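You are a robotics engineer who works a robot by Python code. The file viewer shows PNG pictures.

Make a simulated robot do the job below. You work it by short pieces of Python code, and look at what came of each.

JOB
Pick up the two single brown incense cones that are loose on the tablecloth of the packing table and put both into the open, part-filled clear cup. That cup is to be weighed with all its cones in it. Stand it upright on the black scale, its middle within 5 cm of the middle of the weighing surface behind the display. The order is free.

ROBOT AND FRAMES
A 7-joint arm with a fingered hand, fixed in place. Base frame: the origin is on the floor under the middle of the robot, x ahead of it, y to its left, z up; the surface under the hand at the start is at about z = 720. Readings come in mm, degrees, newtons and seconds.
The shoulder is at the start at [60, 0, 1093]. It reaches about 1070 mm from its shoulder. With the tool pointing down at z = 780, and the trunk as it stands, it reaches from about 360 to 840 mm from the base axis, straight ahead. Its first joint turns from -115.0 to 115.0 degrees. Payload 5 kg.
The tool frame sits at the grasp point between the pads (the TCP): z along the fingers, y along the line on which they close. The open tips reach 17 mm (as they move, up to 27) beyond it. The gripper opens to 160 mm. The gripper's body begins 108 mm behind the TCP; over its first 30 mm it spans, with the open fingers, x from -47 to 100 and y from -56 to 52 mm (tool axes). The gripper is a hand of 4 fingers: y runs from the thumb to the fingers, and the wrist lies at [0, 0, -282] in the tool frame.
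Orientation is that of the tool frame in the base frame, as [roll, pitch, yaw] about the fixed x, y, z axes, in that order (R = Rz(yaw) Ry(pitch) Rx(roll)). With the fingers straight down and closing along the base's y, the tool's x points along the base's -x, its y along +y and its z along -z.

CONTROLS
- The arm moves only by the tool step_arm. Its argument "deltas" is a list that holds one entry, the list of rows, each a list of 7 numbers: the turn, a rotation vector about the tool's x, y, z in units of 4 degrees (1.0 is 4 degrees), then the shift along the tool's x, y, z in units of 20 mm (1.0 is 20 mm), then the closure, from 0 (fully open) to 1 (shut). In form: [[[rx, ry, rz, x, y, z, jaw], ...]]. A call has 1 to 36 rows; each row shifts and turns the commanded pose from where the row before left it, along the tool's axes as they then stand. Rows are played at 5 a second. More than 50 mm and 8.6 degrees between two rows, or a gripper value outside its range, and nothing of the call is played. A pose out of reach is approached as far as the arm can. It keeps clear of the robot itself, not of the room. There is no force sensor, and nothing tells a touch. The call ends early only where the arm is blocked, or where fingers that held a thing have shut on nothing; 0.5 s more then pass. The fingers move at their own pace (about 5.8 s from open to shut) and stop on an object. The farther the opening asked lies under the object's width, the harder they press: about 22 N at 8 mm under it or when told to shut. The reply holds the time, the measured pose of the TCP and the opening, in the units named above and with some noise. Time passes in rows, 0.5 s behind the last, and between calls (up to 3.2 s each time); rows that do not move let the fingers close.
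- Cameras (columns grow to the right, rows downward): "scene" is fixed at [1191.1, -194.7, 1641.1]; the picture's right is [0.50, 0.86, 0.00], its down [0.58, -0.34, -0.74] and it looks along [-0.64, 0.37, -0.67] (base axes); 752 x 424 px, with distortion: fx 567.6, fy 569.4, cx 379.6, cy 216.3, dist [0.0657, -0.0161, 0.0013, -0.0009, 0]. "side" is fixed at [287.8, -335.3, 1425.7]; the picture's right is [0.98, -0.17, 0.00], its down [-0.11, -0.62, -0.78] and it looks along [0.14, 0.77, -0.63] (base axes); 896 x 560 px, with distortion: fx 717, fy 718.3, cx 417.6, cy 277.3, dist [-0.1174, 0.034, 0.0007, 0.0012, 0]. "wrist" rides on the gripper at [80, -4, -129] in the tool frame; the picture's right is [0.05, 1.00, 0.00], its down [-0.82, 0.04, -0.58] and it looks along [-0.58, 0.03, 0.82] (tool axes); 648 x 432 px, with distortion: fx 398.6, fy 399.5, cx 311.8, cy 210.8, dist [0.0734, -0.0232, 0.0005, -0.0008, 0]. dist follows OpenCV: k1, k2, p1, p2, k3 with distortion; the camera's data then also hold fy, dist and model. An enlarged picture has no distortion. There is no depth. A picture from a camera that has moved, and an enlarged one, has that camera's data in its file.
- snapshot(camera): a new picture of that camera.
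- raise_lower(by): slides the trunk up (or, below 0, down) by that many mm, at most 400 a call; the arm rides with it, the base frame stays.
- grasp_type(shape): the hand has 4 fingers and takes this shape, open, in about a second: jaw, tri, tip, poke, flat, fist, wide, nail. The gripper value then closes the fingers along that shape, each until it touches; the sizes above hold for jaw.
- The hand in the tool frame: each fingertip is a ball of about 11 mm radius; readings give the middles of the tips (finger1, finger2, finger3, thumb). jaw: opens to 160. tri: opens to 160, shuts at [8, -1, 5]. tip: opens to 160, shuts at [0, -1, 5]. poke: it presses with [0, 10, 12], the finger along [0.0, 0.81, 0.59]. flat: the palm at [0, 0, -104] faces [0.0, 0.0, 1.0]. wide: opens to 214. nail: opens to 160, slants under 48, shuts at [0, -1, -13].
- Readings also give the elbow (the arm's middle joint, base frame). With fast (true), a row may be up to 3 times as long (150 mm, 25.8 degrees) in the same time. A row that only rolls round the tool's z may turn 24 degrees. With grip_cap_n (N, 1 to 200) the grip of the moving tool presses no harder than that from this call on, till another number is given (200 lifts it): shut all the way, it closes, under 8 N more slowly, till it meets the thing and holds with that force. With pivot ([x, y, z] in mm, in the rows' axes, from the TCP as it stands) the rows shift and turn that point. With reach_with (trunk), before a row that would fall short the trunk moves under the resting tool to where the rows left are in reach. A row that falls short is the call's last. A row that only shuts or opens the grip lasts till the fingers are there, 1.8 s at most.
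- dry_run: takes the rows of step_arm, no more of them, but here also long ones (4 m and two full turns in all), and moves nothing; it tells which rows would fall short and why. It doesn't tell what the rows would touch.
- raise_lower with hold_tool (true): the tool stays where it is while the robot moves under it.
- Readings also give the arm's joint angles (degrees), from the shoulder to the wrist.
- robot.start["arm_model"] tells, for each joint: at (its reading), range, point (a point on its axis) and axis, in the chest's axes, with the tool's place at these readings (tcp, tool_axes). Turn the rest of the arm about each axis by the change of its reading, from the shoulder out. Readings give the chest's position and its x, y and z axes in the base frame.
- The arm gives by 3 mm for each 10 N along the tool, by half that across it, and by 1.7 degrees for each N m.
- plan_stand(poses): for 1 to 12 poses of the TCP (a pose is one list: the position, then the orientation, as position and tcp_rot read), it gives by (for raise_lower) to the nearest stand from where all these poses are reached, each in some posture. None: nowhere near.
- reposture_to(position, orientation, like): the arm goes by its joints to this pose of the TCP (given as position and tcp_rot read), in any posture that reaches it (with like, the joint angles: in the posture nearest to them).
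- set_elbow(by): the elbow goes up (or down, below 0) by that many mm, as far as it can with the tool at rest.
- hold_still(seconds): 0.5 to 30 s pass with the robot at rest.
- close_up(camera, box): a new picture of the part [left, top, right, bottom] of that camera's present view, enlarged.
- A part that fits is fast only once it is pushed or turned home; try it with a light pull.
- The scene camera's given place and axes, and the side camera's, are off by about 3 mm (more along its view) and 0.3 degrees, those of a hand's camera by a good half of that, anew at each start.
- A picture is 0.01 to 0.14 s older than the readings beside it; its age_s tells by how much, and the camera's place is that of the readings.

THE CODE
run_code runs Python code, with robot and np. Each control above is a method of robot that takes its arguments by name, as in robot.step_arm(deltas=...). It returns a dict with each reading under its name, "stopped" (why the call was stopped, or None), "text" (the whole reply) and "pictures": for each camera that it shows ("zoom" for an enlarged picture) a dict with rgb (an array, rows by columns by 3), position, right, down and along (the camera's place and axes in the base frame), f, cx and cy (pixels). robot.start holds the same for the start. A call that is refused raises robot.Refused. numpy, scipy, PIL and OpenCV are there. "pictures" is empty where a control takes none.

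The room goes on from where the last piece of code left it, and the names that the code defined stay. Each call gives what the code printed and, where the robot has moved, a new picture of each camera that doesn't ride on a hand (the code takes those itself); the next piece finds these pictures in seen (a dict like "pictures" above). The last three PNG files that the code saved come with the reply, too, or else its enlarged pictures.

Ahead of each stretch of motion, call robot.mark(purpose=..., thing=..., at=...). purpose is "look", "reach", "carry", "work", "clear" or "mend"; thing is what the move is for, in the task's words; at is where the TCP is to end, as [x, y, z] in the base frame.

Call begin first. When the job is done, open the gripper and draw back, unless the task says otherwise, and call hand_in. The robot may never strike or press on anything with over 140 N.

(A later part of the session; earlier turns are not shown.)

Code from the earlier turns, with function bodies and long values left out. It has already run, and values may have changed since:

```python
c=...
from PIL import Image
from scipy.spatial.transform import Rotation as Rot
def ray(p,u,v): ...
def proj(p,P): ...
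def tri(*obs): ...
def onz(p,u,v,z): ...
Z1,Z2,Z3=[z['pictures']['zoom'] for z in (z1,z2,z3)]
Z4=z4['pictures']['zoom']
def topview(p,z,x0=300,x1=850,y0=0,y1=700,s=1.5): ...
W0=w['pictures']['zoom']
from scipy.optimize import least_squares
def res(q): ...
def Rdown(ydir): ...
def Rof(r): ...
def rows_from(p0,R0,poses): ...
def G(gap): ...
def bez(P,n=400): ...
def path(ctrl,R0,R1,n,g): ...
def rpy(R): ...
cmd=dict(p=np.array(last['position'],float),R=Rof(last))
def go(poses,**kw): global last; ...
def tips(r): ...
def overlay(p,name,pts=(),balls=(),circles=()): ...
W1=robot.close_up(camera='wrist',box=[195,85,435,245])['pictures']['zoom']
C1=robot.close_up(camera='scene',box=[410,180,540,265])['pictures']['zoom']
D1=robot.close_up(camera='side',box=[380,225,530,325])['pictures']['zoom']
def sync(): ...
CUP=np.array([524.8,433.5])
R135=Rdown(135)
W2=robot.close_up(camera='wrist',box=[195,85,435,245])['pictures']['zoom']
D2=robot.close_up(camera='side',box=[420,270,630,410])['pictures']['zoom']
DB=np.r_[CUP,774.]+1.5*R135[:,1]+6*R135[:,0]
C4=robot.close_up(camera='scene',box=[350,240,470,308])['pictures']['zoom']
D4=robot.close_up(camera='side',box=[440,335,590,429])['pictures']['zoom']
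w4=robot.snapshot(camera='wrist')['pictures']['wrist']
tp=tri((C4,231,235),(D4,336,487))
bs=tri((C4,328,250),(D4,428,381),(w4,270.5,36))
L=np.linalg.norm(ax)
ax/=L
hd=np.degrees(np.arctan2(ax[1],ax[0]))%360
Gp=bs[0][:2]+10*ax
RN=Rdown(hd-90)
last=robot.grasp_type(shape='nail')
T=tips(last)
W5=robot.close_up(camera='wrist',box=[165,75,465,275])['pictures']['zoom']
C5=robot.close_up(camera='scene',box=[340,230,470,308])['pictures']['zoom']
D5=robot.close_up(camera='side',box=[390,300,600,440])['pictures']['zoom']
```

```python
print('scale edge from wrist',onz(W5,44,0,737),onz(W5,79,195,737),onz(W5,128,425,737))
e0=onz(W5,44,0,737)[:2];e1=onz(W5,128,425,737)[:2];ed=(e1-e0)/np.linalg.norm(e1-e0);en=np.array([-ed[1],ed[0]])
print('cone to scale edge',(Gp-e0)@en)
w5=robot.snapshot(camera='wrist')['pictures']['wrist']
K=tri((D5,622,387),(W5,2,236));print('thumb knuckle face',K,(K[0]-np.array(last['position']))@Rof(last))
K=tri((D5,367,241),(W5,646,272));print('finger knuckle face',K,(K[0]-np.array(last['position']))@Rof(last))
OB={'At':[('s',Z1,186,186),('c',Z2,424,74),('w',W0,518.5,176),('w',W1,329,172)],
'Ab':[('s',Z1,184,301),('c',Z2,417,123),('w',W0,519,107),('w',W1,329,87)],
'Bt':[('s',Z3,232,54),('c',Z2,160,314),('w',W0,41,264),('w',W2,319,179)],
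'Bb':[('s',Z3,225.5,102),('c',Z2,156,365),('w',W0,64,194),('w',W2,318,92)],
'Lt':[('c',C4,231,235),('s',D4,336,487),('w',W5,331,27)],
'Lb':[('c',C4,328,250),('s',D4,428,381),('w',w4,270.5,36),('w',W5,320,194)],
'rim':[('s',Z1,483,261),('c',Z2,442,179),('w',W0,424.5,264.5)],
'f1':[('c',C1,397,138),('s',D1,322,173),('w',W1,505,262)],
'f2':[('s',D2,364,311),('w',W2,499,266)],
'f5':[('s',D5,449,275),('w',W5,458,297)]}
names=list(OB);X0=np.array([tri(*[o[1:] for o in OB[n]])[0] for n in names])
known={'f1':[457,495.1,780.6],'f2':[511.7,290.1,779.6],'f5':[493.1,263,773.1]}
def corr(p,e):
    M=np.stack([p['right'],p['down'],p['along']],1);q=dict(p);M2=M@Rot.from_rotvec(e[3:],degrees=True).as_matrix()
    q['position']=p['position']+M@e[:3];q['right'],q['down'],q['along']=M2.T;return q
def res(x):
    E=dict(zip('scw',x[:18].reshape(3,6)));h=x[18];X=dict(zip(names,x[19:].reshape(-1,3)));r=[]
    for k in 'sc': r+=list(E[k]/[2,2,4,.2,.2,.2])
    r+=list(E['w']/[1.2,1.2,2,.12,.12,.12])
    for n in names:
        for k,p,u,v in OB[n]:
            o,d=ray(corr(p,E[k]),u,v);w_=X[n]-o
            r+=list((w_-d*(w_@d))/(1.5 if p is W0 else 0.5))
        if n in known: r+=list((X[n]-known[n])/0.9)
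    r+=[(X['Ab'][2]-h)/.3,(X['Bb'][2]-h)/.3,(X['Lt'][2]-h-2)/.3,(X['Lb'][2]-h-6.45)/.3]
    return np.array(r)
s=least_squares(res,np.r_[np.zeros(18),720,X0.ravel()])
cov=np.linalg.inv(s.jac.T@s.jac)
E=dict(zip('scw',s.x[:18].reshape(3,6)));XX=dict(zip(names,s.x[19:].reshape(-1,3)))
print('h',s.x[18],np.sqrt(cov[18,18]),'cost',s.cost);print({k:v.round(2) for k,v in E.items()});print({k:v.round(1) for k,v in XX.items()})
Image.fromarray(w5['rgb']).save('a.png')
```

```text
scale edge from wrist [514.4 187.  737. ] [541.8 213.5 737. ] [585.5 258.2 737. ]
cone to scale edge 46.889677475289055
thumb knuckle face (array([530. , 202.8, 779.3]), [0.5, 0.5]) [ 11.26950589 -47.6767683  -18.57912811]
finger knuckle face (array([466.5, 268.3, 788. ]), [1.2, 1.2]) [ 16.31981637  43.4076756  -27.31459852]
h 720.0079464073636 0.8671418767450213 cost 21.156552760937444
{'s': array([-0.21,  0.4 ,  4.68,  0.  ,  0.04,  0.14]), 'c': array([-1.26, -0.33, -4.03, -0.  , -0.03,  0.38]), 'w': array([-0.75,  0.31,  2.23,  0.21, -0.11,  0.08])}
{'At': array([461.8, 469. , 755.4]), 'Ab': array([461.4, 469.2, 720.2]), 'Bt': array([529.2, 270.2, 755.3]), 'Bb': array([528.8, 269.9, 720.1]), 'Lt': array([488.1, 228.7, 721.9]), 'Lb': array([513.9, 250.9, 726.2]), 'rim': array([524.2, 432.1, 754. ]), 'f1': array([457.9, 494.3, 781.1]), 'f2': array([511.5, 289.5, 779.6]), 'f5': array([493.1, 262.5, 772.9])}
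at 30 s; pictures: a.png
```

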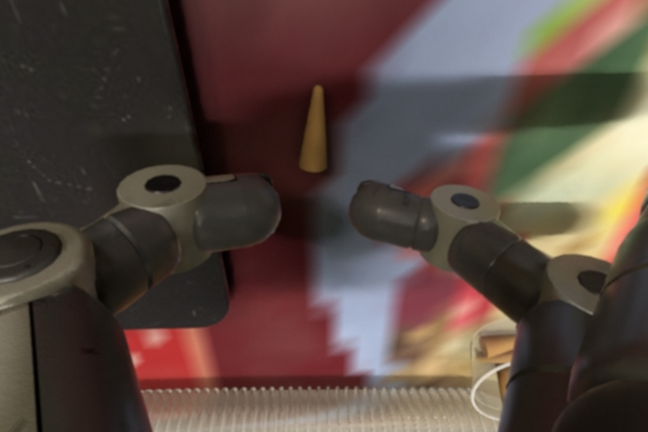

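```python
def cam(p,k): return corr(p,E[k])
def totool(X): return ((np.array(X)-np.array(last['position']))@Rof(last)).round(1)
for nm,a,b in (('thumb kn',(622,387),(160,184)),('finger kn',(367,241),(464,201)),('thumb kn2',(695,343),(17,254))):
    K=tri((cam(D5,'s'),*a),(cam(w5,'w'),*b));print(nm,K,totool(K[0]))
W6=robot.close_up(camera='wrist',box=[215,130,425,270])['pictures']['zoom']
D6=robot.close_up(camera='side',box=[460,345,580,420])['pictures']['zoom']
C6=robot.close_up(camera='scene',box=[355,240,445,291])['pictures']['zoom']
for p,nm in((W6,'a.png'),(D6,'b.png'),(C6,'c.png')):
    im=(255*(p['rgb']/255.)**0.6).astype(np.uint8);Image.fromarray(im).resize((int(im.shape[1]*1.5),int(im.shape[0]*1.5)),Image.LANCZOS).save(nm)
```

```text
thumb kn (array([528.5, 200.8, 782.5]), [0.1, 0.1]) [ 13.7 -48.2 -21.8]
finger kn (array([467.9, 270.9, 784.4]), [0.2, 0.2]) [ 13.6  44.5 -23.7]
thumb kn2 (array([541.1, 184.4, 816.7]), [0.0, 0.0]) [ 14.7 -68.9 -56. ]
at 30 s; pictures: a.png, b.png, c.png
```

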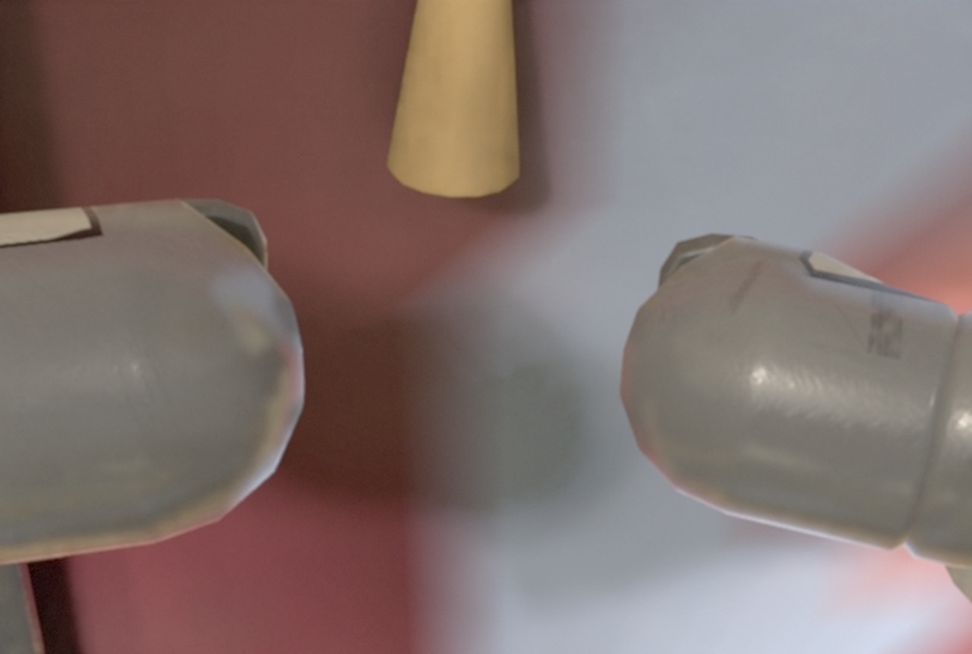

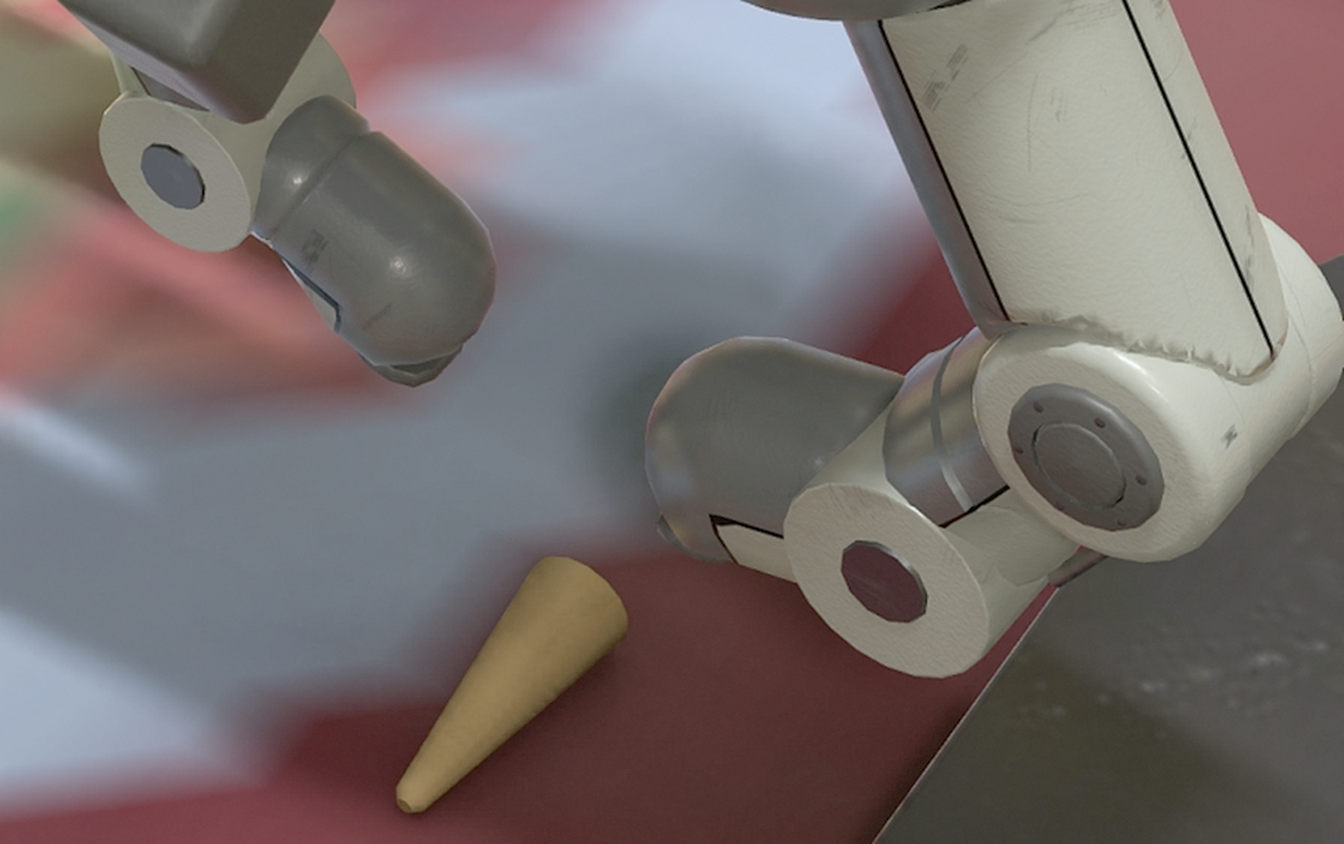

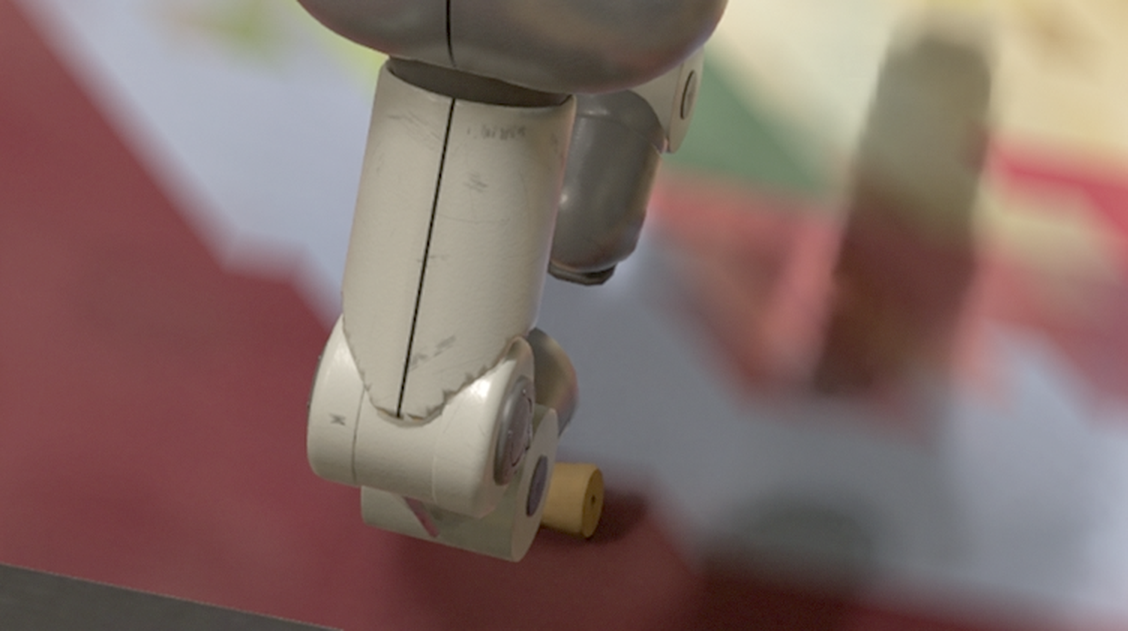

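```python
import json
def load(fn):
    im=Image.open(fn);return im,im.info
for f in ('026_zoom.png','049_zoom.png','050_zoom.png'):
    print(f,load(f)[1])
a=np.array(Image.open('026_zoom.png').convert('RGB'))[80:350,180:480];b=np.array(Image.open('049_zoom.png').convert('RGB'))[80:350,180:480]
im=np.hstack([(255*(a/255.)**0.5).astype(np.uint8),(255*(b/255.)**0.7).astype(np.uint8)])
Image.fromarray(im).resize((1500,675),Image.LANCZOS).save('a.png')
c=np.array(Image.open('050_zoom.png').convert('RGB'))[340:530,280:680]
Image.fromarray((255*(c/255.)**0.6).astype(np.uint8)).resize((1400,665),Image.LANCZOS).save('b.png')
```

```text
Traceback (most recent call last):
  File "code19", line 5, in <module>
    print(f,load(f)[1])
            ~~~~^^^
  File "code19", line 3, in load
    im=Image.open(fn);return im,im.info
FileNotFoundError: [Errno 2] No such file or directory: '026_zoom.png'
at 30 s; pictures: none, as the robot has not moved
```

```python
Wb=robot.close_up(camera='wrist',box=[195,105,435,265])['pictures']['zoom']
def at_pose(p,pos,rpy_):
    R0=Rof(last);R1=Rot.from_euler('xyz',rpy_,degrees=True).as_matrix();q=dict(p)
    q['position']=np.array(pos)+R1@R0.T@(p['position']-np.array(last['position']))
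    for k in('right','down','along'): q[k]=R1@R0.T@p[k]
    return q,R1
Wg,R1=at_pose(cam(Wb,'w'),[529.7,270.1,742.2],[179.9,0,-135])
for nm,a,b in(('tip',(340,283),(422,398)),('base',(329,150),(413,475))):
    X=tri((Wg,*a),(cam(D2,'s'),*b));print('B',nm,X,((X[0]-[529.7,270.1,742.2])@R1).round(1))
print('B before',((XX['Bt']-[529.7,270.1,742.2])@R1).round(1),((XX['Bb']-[529.7,270.1,742.2])@R1).round(1))
Wg,R1=at_pose(cam(Wb,'w'),[460.4,470.0,742.8],[179.8,-0.3,-169.8])
print('A in grasp',((onz(Wg,330,295,755.3)-[460.4,470,742.8])@R1).round(1),((onz(Wg,320,161,720)-[460.4,470,742.8])@R1).round(1))
print('A before',((XX['At']-[460.4,470,742.8])@R1).round(1),((XX['Ab']-[460.4,470,742.8])@R1).round(1))
# nail edge in the present shape
for nm,a,b in(('finger nail',(690/1.5,243/1.5),(418/1.5,385/1.5)),('thumb nail',(255/1.5,215/1.5),(661/1.5,535/1.5))):
    X=tri((cam(W6,'w'),*a),(cam(D6,'s'),*b));print(nm,X,totool(X[0]))
```

```text
B tip (array([526.2, 268.5, 759.3]), [0.1, 0.1]) [  3.6   1.4 -17.1]
B base (array([526.5, 267.9, 724.1]), [0.3, 0.3]) [ 3.8  0.7 18.1]
B before [  0.3   0.4 -13.1] [ 0.8  0.4 22.1]
A in grasp [ -1.4   0.6 -12.5] [-0.8 -0.7 22.8]
A before [ -1.2  -1.2 -12.6] [-1.  -1.1 22.6]
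finger nail (array([493.8, 257.6, 758.7]), [0.9, 0.9]) [ 2.9 17.4  2.1]
thumb nail (array([514.7, 230.1, 760.1]), [0.1, 0.1]) [  5.1 -17.    0.7]
at 30 s; pictures: 073_zoom.png
```

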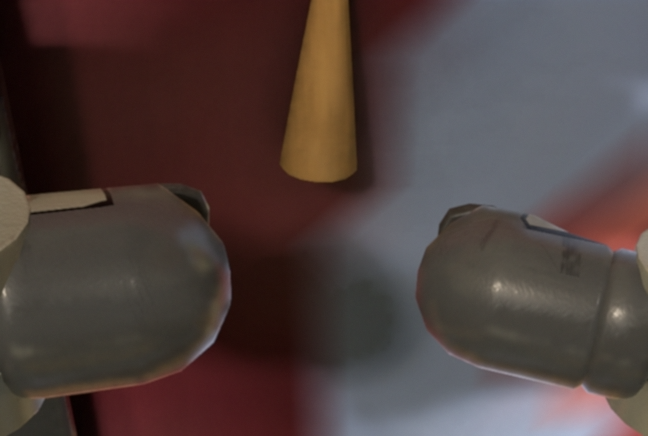

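```python
Wc=cam(W5,'w')
print('scale top',[tri((cam(Z3,'s'),*a),(cam(Z4,'c'),*b)) for a,b in (((321,329),(216,125)),((297,367),(176,117)))])
e0=onz(Wc,44,0,736.5)[:2];e1=onz(Wc,128,425,736.5)[:2];ed=(e1-e0)/np.linalg.norm(e1-e0);en=np.array([-ed[1],ed[0]])
ax=(XX['Lt']-XX['Lb'])[:2];ax/=np.linalg.norm(ax);Gp=XX['Lb'][:2]+14*ax
print('edge dist',(Gp-e0)@en,'edge heading',np.degrees(np.arctan2(*ed[::-1])))
Q=np.r_[Gp,728.]+10.2*R135[:,1]
sync()
robot.mark(purpose='mend',thing='second loose incense cone, lying close to the scale',at=Q.round(1).tolist())
go(path([cmd['p'],Q+[0,0,22],Q+[0,0,14],Q],cmd['R'],R135,8,G(24)))
T=tips(last);print(T.round(1))
W7=robot.close_up(camera='wrist',box=[120,110,420,310])['pictures']['zoom']
D7=robot.close_up(camera='side',box=[450,360,590,448])['pictures']['zoom']
C7=robot.close_up(camera='scene',box=[345,245,445,301])['pictures']['zoom']
def show(*ps,g=0.7,s=1.0):
    for p,nm in zip(ps,('a.png','b.png','c.png')):
        im=(255*(p['rgb']/255.)**g).astype(np.uint8);Image.fromarray(im).resize((int(im.shape[1]*s),int(im.shape[0]*s)),Image.LANCZOS).save(nm)
show(W7,D7,C7)
```

```text
scale top [(array([526.1, 118.6, 738.3]), [0.1, 0.1]), (array([509.5, 101.5, 738.7]), [0.2, 0.2])]
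edge dist 47.15286805557219 edge heading 44.95927805979701
time_s: 31.4
position: [496.7, 247.4, 728.7]
tcp_rot: [-179.8, -0.4, -135.2]
finger_gap: 24.0
shape: nail
fingertips: [[30.5, 122.0, -12.0], [-0.2, 22.0, -12.3], [-30.2, 123.6, -13.2], [-0.1, -25.5, -14.0]]
joint angles: [-16.4, 45.0, 16.0, 110.3, -33.2, 32.9, -93.0]
elbow: [342.4, 94.2, 1339.9]
joints allow a turn about the tool's z of: [360.0, -100.0]
trunk travel left (down, up): [-703.0, 287.0]
chest position: [-0.5, -0.2, 1094.2]
chest axes: [[1.0, 0.0, -0.0002], [0.0, 1.0, -0.0002], [0.0002, 0.0002, 1.0]]
stopped None err [ 0.6 -1.6  0.7] [0.2 0.4 0.2]
[[389.1 312.6 740.5]
 [481.4 263.2 740.9]
 [431.1 356.5 741.3]
 [514.8 229.5 742.8]]
at 31 s; pictures: scene, side, a.png, b.png, c.png
```

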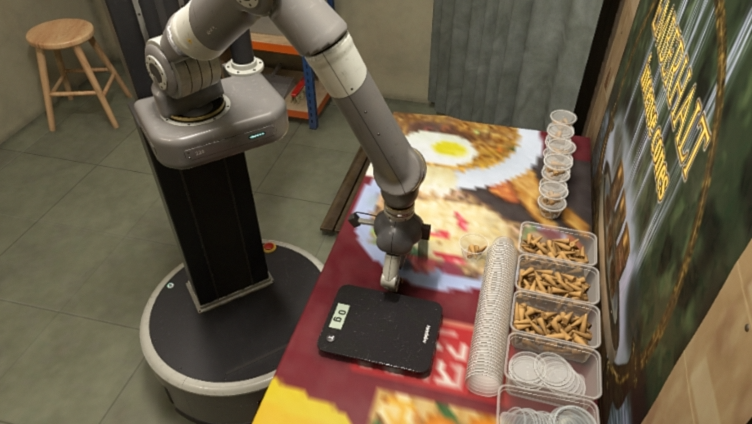

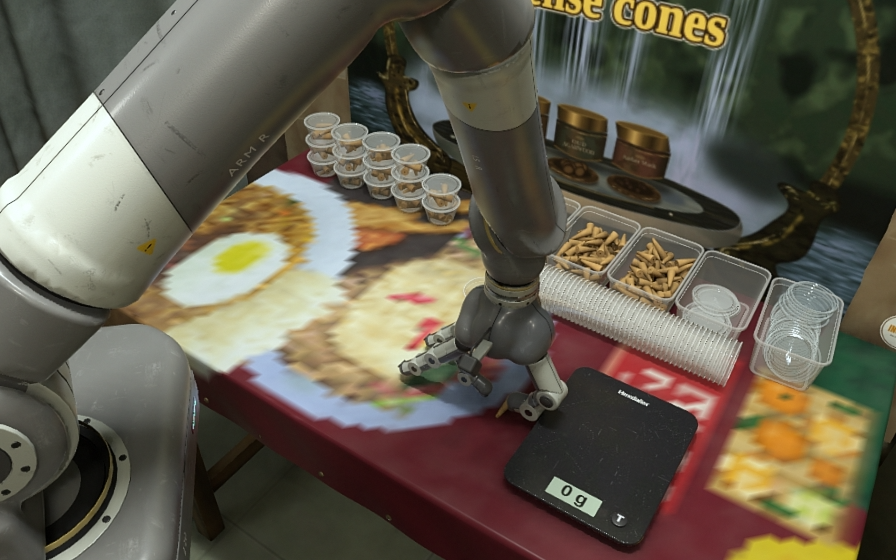

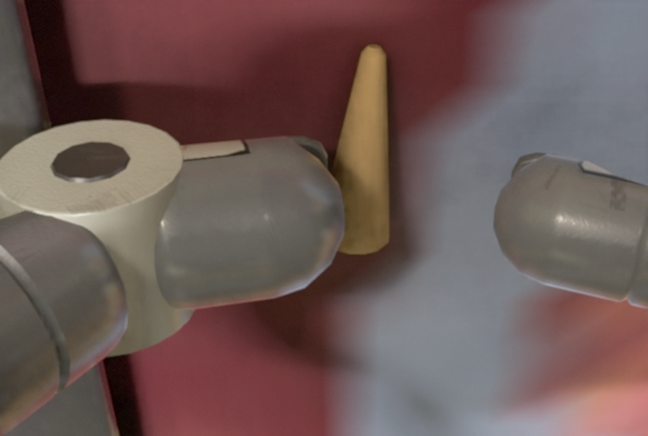

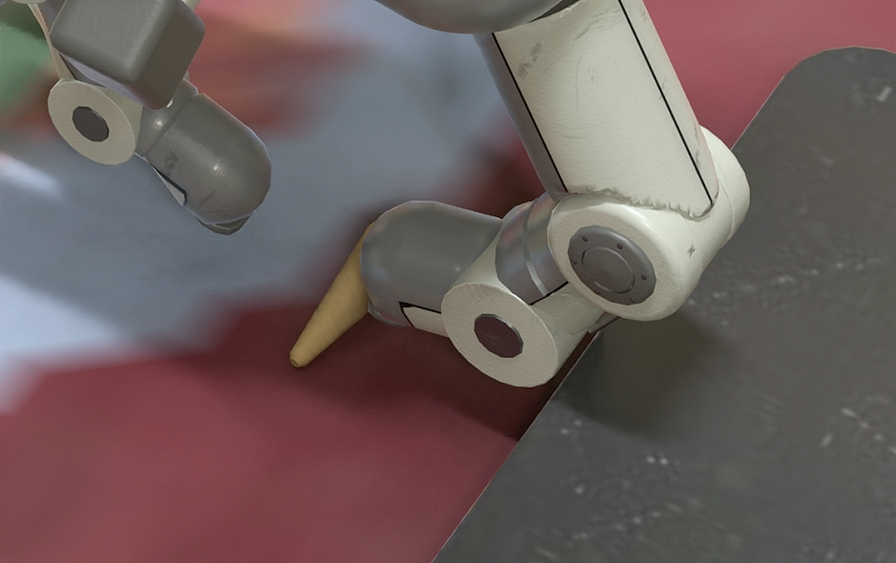

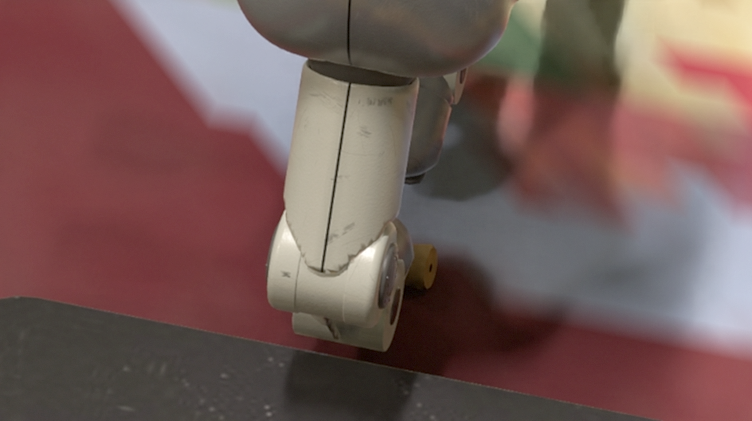

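```python
sync()
y_=R135[:,1];p=cmd['p'].copy()
Q2=p+16*y_+[0,0,-6.0]
robot.mark(purpose='mend',thing='second loose incense cone, nudged clear of the scale',at=Q2.round(1).tolist())
go(path([p,p+5.5*y_+[0,0,-5.5],Q2],cmd['R'],cmd['R'],8,G(24)))
T=tips(last);print(T.round(1))
W8=robot.close_up(camera='wrist',box=[120,110,420,310])['pictures']['zoom']
D8=robot.close_up(camera='side',box=[440,355,580,443])['pictures']['zoom']
C8=robot.close_up(camera='scene',box=[345,245,445,301])['pictures']['zoom']
show(W8,D8,C8)
```

```text
time_s: 33.1
position: [484.5, 258.6, 722.1]
tcp_rot: [-179.9, -0.2, -135.3]
finger_gap: 24.0
shape: nail
fingertips: [[30.5, 122.0, -12.0], [-0.2, 22.0, -12.3], [-30.2, 123.6, -13.2], [-0.1, -25.5, -14.0]]
joint angles: [-18.6, 45.4, 15.4, 111.0, -33.2, 31.5, -90.4]
elbow: [344.3, 105.9, 1337.6]
joints allow a turn about the tool's z of: [350.0, -100.0]
trunk travel left (down, up): [-703.0, 287.0]
chest position: [-0.6, -0.3, 1094.2]
chest axes: [[1.0, 0.0, -0.0001], [0.0, 1.0, -0.0001], [0.0001, 0.0001, 1.0]]
stopped None err [-0.9 -0.1 -0.6] [-0.1 -0.2  0.1]
[[377.  323.9 734. ]
 [469.2 274.4 734.4]
 [419.  367.7 735. ]
 [502.5 240.6 736.1]]
at 33 s; pictures: scene, side, a.png, b.png, c.png
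```

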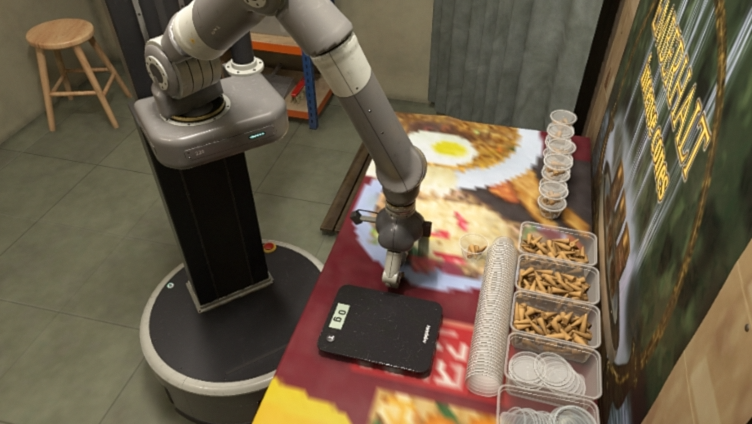

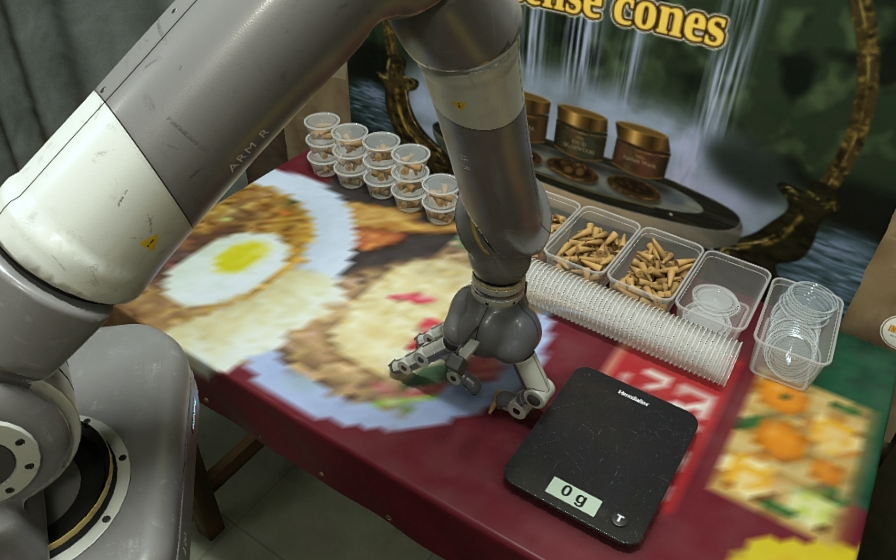

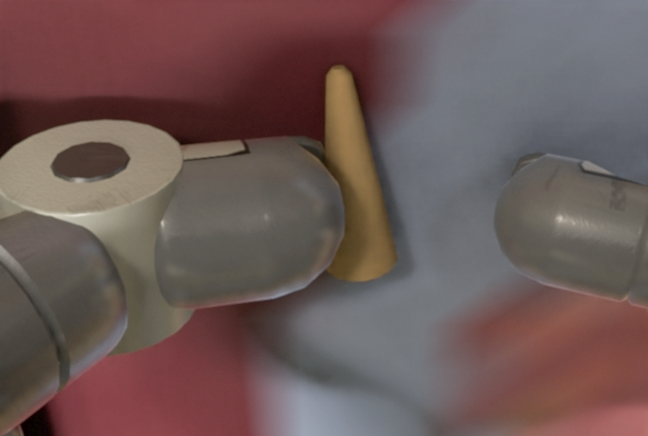

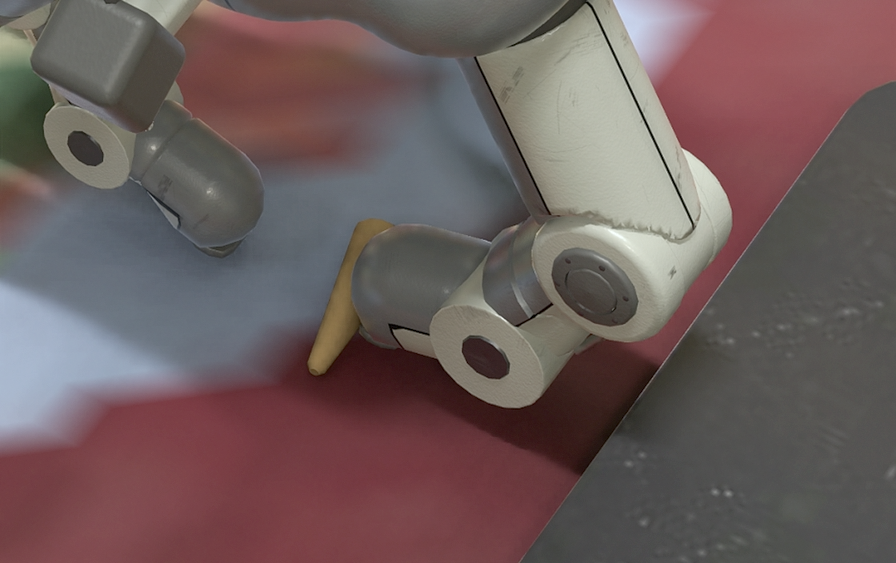

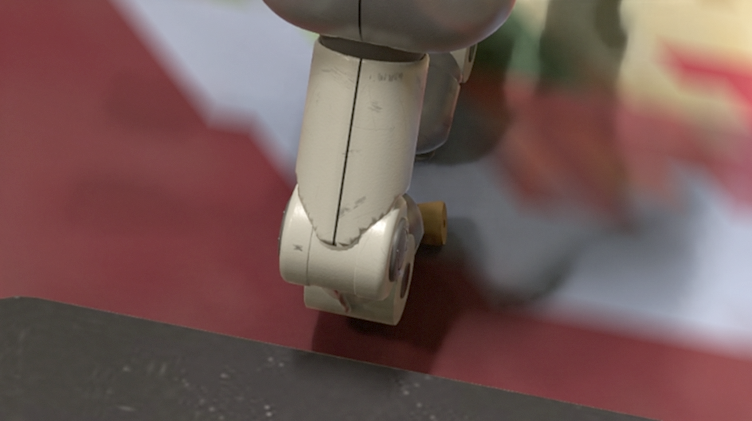

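```python
W8c=cam(W8,'w')
t8=tri((W8c,339,70),(cam(D8,'s'),316,370));b8=tri((W8c,361,258),(cam(C8,'c'),443,224),(cam(D8,'s'),380,243))
print(t8,b8,onz(W8c,339,70,722),onz(W8c,361,258,726.4))
print(totool(t8[0]),totool(b8[0]))
ax=(t8[0]-b8[0])[:2];print(np.linalg.norm(ax));ax/=np.linalg.norm(ax);hd=np.degrees(np.arctan2(ax[1],ax[0]))%360
Gp=b8[0][:2]+13*ax
print(hd,Gp,'edge dist',(Gp-e0)@en,'edge now',onz(W8c,20,330,738),(onz(W8c,20,330,738)[:2]-e0)@en)
for yaw in (135,140,hd-90):
    R=Rdown(yaw);kn=[np.r_[Gp,0]+R@[sx*13.7,-48.2,0] for sx in(1,-1)]
    print(yaw,[round(float((k[:2]-e0)@en),1) for k in kn])
```

```text
(array([480.6, 234.7, 723.5]), [0.1, 0.1]) (array([502.2, 263. , 725.4]), [0.9, 0.4, 0.8]) [481.1 235.1 722. ] [502.  261.7 726.4]
[ 19.6 -14.2  -1.3] [-15.7  -9.3  -3.3]
35.60126402250346
232.64728418021272 [494.3126396  252.66609726] edge dist 61.22512604809577 edge now [548.4 227.9 738. ] 5.482061295238834
135 [13.0, 13.0]
140 [12.0, 14.4]
142.64728418021272 [11.6, 15.3]
at 33 s; pictures: none, as the robot has not moved
```

```python
sync()
Q3=np.array([494.0,252.2,720.0]);R141=Rdown(141)
robot.mark(purpose='mend',thing='second loose incense cone, gripped anew',at=Q3.tolist())
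P=path([cmd['p'],Q3+[0,0,2.2],Q3],cmd['R'],R141,6,G(24))
P=[(p,R,G(24) if i<2 else G(17)) for i,(p,R,g) in enumerate(P)]+[(Q3,R141,1.0)]
go(P,grip_cap_n=3)
T=tips(last);print(T.round(1))
W9=robot.close_up(camera='wrist',box=[165,110,465,310])['pictures']['zoom']
D9=robot.close_up(camera='side',box=[440,355,580,443])['pictures']['zoom']
C9=robot.close_up(camera='scene',box=[345,245,445,301])['pictures']['zoom']
show(W9,D9,C9)
```

```text
time_s: 35.8
position: [494.4, 252.8, 719.7]
tcp_rot: [-179.8, -0.4, -129.0]
finger_gap: 3.5
shape: nail
fingertips: [[29.8, 119.4, -9.0], [-0.3, 10.6, -12.6], [-30.2, 118.4, -9.7], [0.6, -15.8, -14.3]]
joint angles: [-16.4, 46.2, 16.8, 110.1, -35.4, 32.3, -96.5]
elbow: [350.9, 98.2, 1333.8]
joints allow a turn about the tool's z of: [360.0, -90.0]
trunk travel left (down, up): [-703.0, 287.0]
chest position: [-0.7, -0.2, 1094.2]
chest axes: [[1.0, 0.0, 0.0], [0.0, 1.0, -0.0002], [0.0, 0.0002, 1.0]]
stopped None err [ 0.4  0.6 -0.3] [ 0.2  0.4 -0. ]
[[382.9 304.8 728.5]
 [486.4 259.8 732.3]
 [421.4 350.9 728.8]
 [506.3 242.5 734.1]]
at 36 s; pictures: scene, side, a.png, b.png, c.png
```

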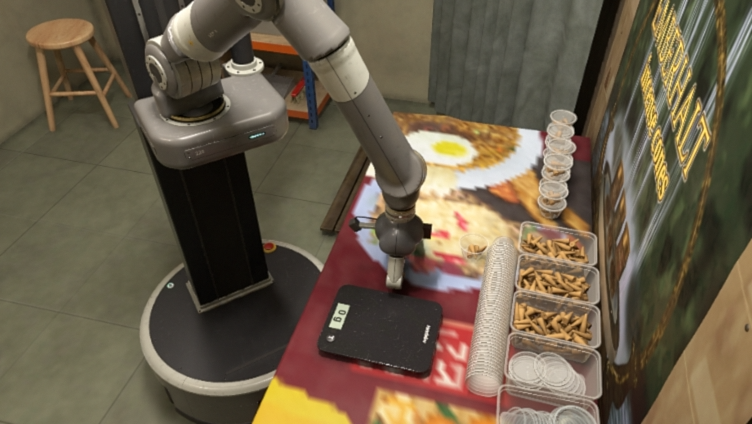

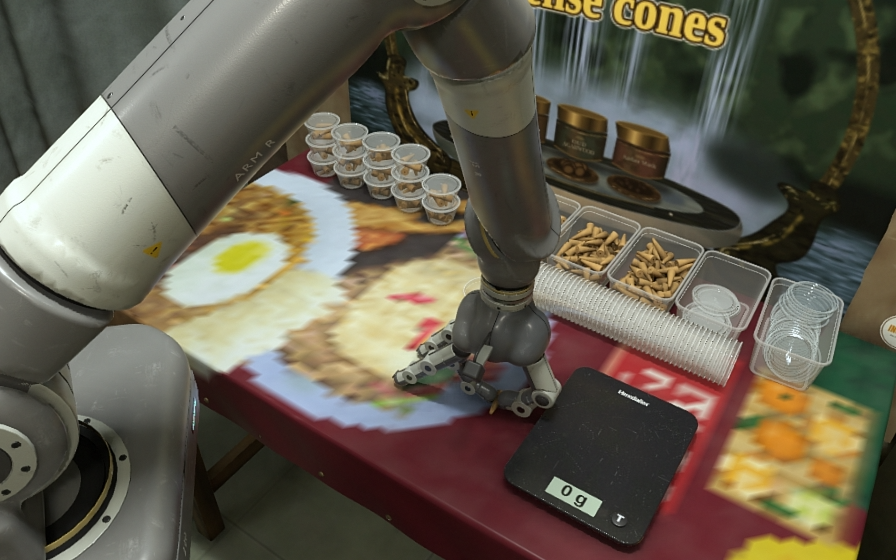

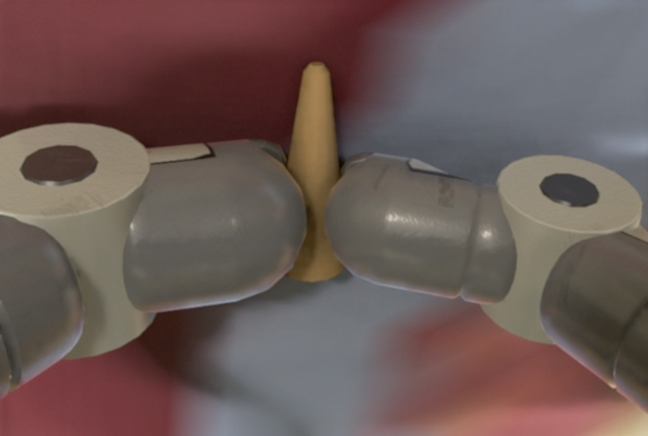

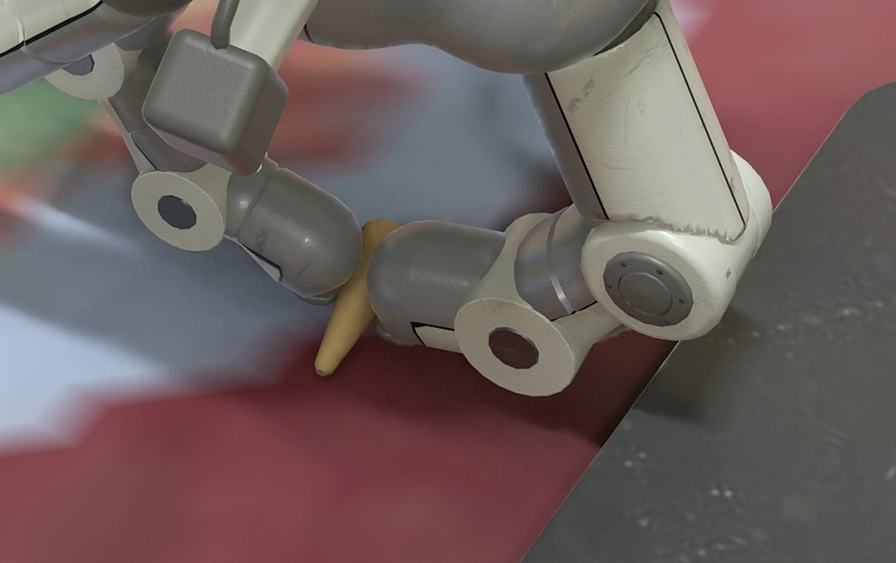

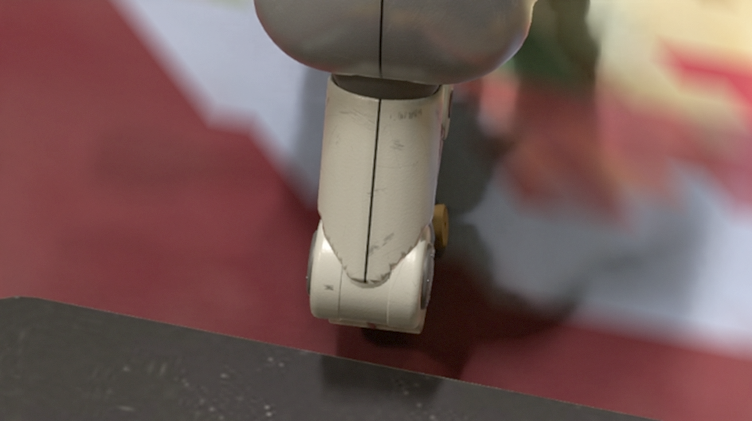

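```python
sync()
robot.mark(purpose='carry',thing='second loose incense cone into the open cup',at=[524,435,760])
go(path([cmd['p'],cmd['p']+[0,0,18]],cmd['R'],cmd['R'],5,1.0))
W10=robot.close_up(camera='wrist',box=[165,110,465,310])['pictures']['zoom']
D10=robot.close_up(camera='side',box=[440,345,580,433])['pictures']['zoom']
C10=robot.close_up(camera='scene',box=[345,240,445,296])['pictures']['zoom']
show(W10,D10,C10)
```

```text
time_s: 37.1
position: [495.1, 252.3, 737.3]
tcp_rot: [-179.9, -0.2, -128.8]
finger_gap: 2.4
shape: nail
fingertips: [[30.0, 116.4, -8.2], [-0.3, 10.6, -12.6], [-29.7, 112.1, -3.7], [-0.3, -15.0, -14.6]]
joint angles: [-15.1, 44.1, 18.1, 110.7, -35.2, 34.3, -98.3]
elbow: [340.5, 87.0, 1344.3]
joints allow a turn about the tool's z of: [360.0, -90.0]
trunk travel left (down, up): [-703.0, 287.0]
chest position: [-0.6, -0.2, 1094.2]
chest axes: [[1.0, -0.0001, -0.0001], [0.0001, 1.0, -0.0002], [0.0001, 0.0002, 1.0]]
stopped None err [ 0.7 -0.5 -0.4] [-0.1 -0.2 -0.2]
at 37 s; pictures: scene, side, a.png, b.png, c.png
```

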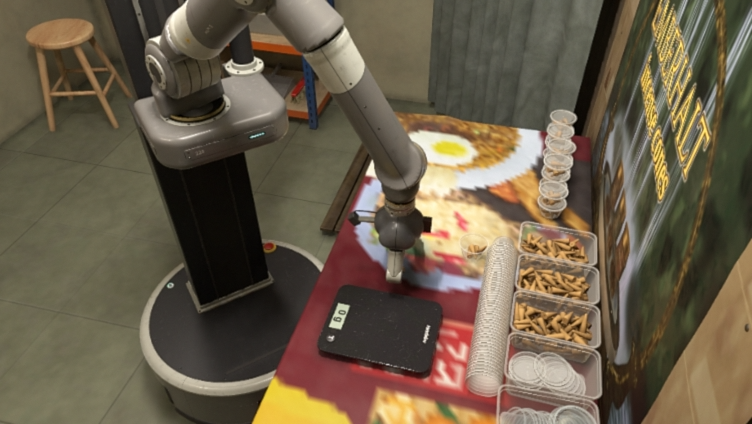

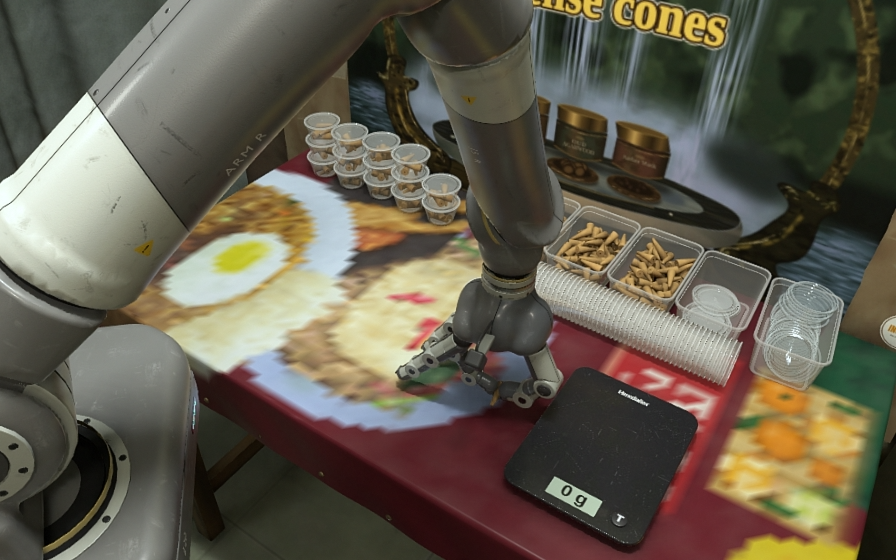

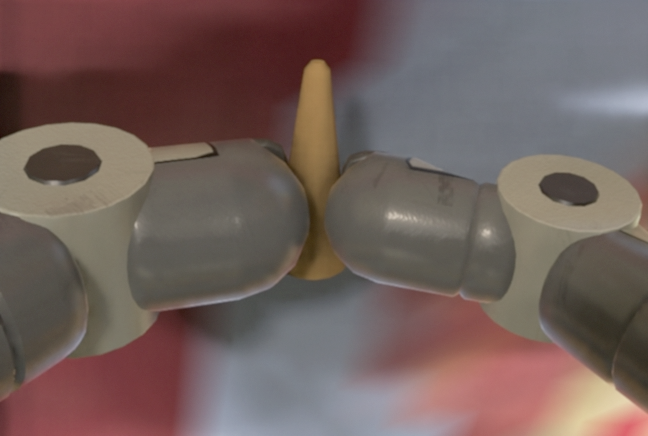

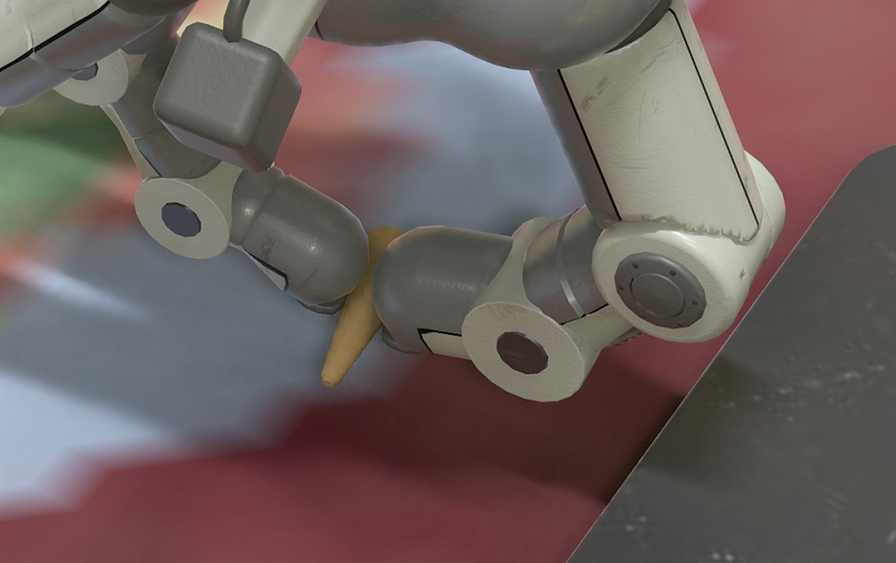

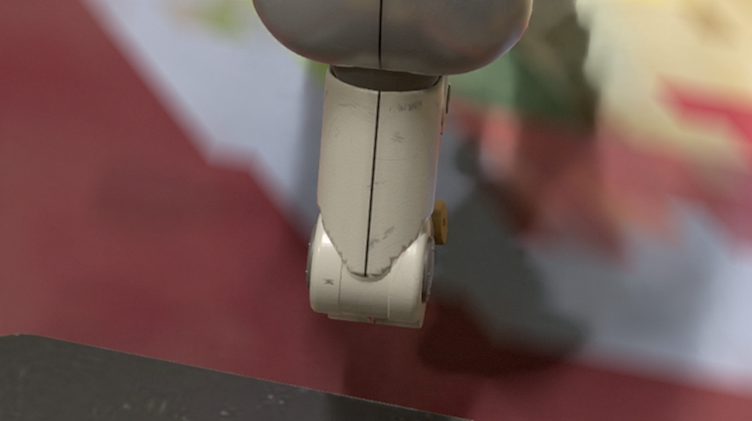

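```python
sync()
CUP=np.array([524.3,432.4])
DB=np.r_[CUP,759.]-3*R135[:,1]-1*R135[:,0]
robot.mark(purpose='carry',thing='second loose incense cone into the open cup',at=DB.round(1).tolist())
go(path([cmd['p'],cmd['p']+[0,15,40],DB+[0,0,33],DB],cmd['R'],R135,15,1.0))
T=tips(last);print(T.round(1))
W11=robot.close_up(camera='wrist',box=[165,90,465,290])['pictures']['zoom']
C11=robot.close_up(camera='scene',box=[410,200,540,285])['pictures']['zoom']
D11=robot.close_up(camera='side',box=[410,230,560,330])['pictures']['zoom']
show(W11,D11,C11)
```

```text
time_s: 40.5
position: [527.5, 430.3, 758.0]
tcp_rot: [179.9, 0.1, -135.3]
finger_gap: 2.4
shape: nail
fingertips: [[30.0, 116.4, -8.2], [-0.3, 10.6, -12.6], [-29.7, 112.1, -3.7], [-0.3, -15.0, -14.6]]
joint angles: [-30.1, 54.7, 19.0, 82.9, -35.7, 53.6, -92.3]
elbow: [347.8, 178.1, 1287.0]
joints allow a turn about the tool's z of: [340.0, -90.0]
trunk travel left (down, up): [-703.0, 287.0]
chest position: [-0.5, -0.0, 1094.2]
chest axes: [[1.0, 0.0, -0.0002], [0.0, 1.0, -0.0004], [0.0002, 0.0004, 1.0]]
stopped None err [ 0.4 -0.7 -1. ] [-0.1 -0.1  0.3]
[[424.3 491.9 766.4]
 [520.3 438.  770.6]
 [469.8 530.9 761.9]
 [538.3 419.8 772.6]]
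at 40 s; pictures: scene, side, a.png, b.png, c.png
```

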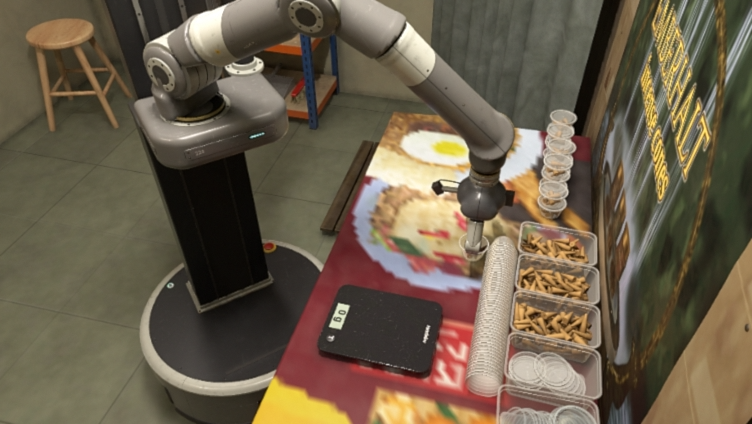

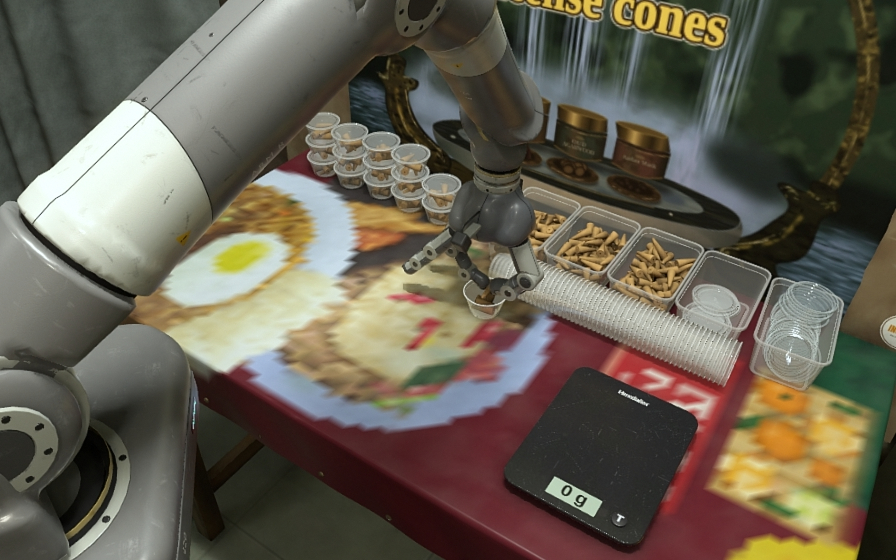

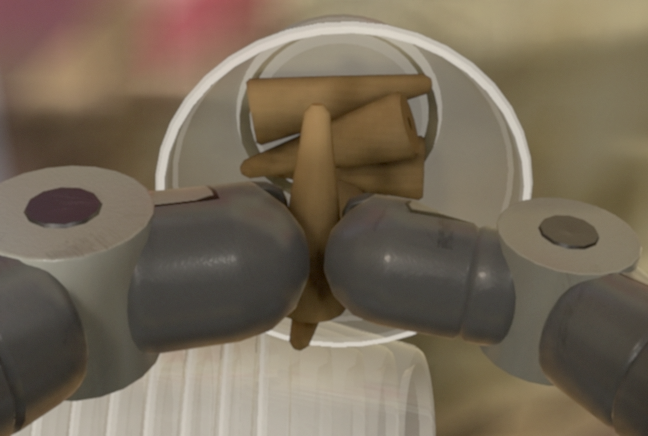

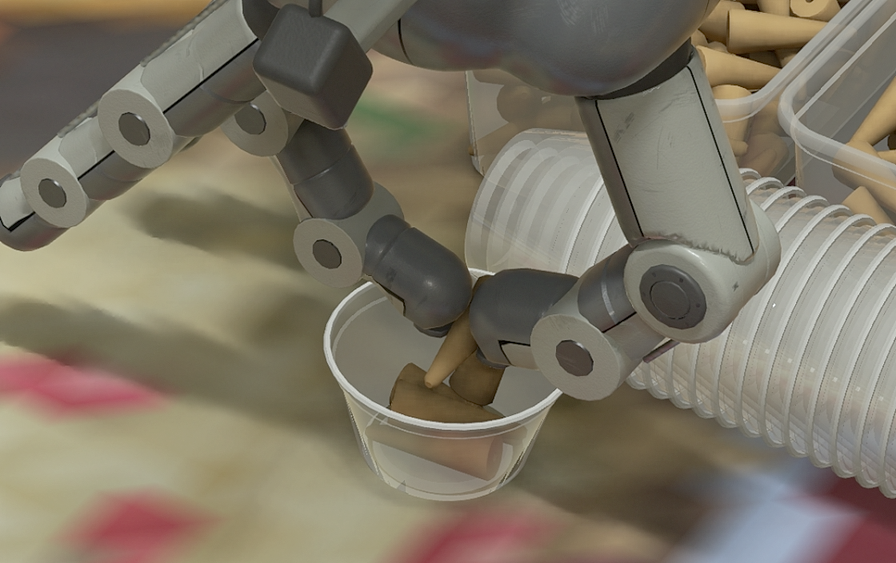

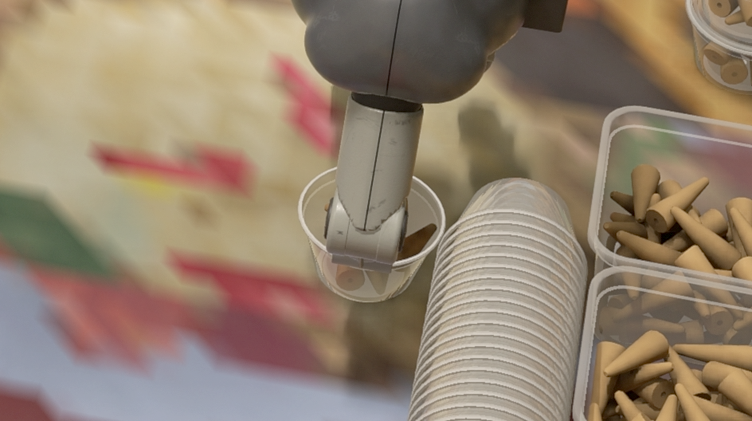

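```python
sync()
U=np.r_[CUP,790.]
robot.mark(purpose='clear',thing='second loose incense cone',at=U.tolist())
p=cmd['p'].copy()
go([(p,cmd['R'],G(19)),(p,cmd['R'],G(19))]+path([p,p+[0,0,16],U],cmd['R'],R135,5,G(30)),grip_cap_n=200)
W12=robot.close_up(camera='wrist',box=[195,45,435,205])['pictures']['zoom']
C12=robot.close_up(camera='scene',box=[410,200,540,285])['pictures']['zoom']
D12=robot.close_up(camera='side',box=[410,230,560,330])['pictures']['zoom']
show(W12,D12,C12)
```

```text
time_s: 43.0
position: [524.5, 434.5, 791.9]
tcp_rot: [179.9, 0.1, -134.7]
finger_gap: 28.2
shape: nail
fingertips: [[29.8, 125.1, -14.8], [0.4, 26.0, -12.3], [-30.1, 124.1, -14.8], [0.3, -27.4, -13.1]]
joint angles: [-29.9, 51.4, 19.9, 83.5, -35.7, 56.7, -93.9]
elbow: [337.0, 175.9, 1305.8]
joints allow a turn about the tool's z of: [340.0, -90.0]
trunk travel left (down, up): [-703.0, 287.0]
chest position: [-0.6, -0.2, 1094.2]
chest axes: [[1.0, 0.0, -0.0001], [0.0, 1.0, -0.0002], [0.0001, 0.0002, 1.0]]
stopped None err [0.2 2.1 1.9] [-0.1 -0.1 -0.3]
at 43 s; pictures: scene, side, a.png, b.png, c.png
```

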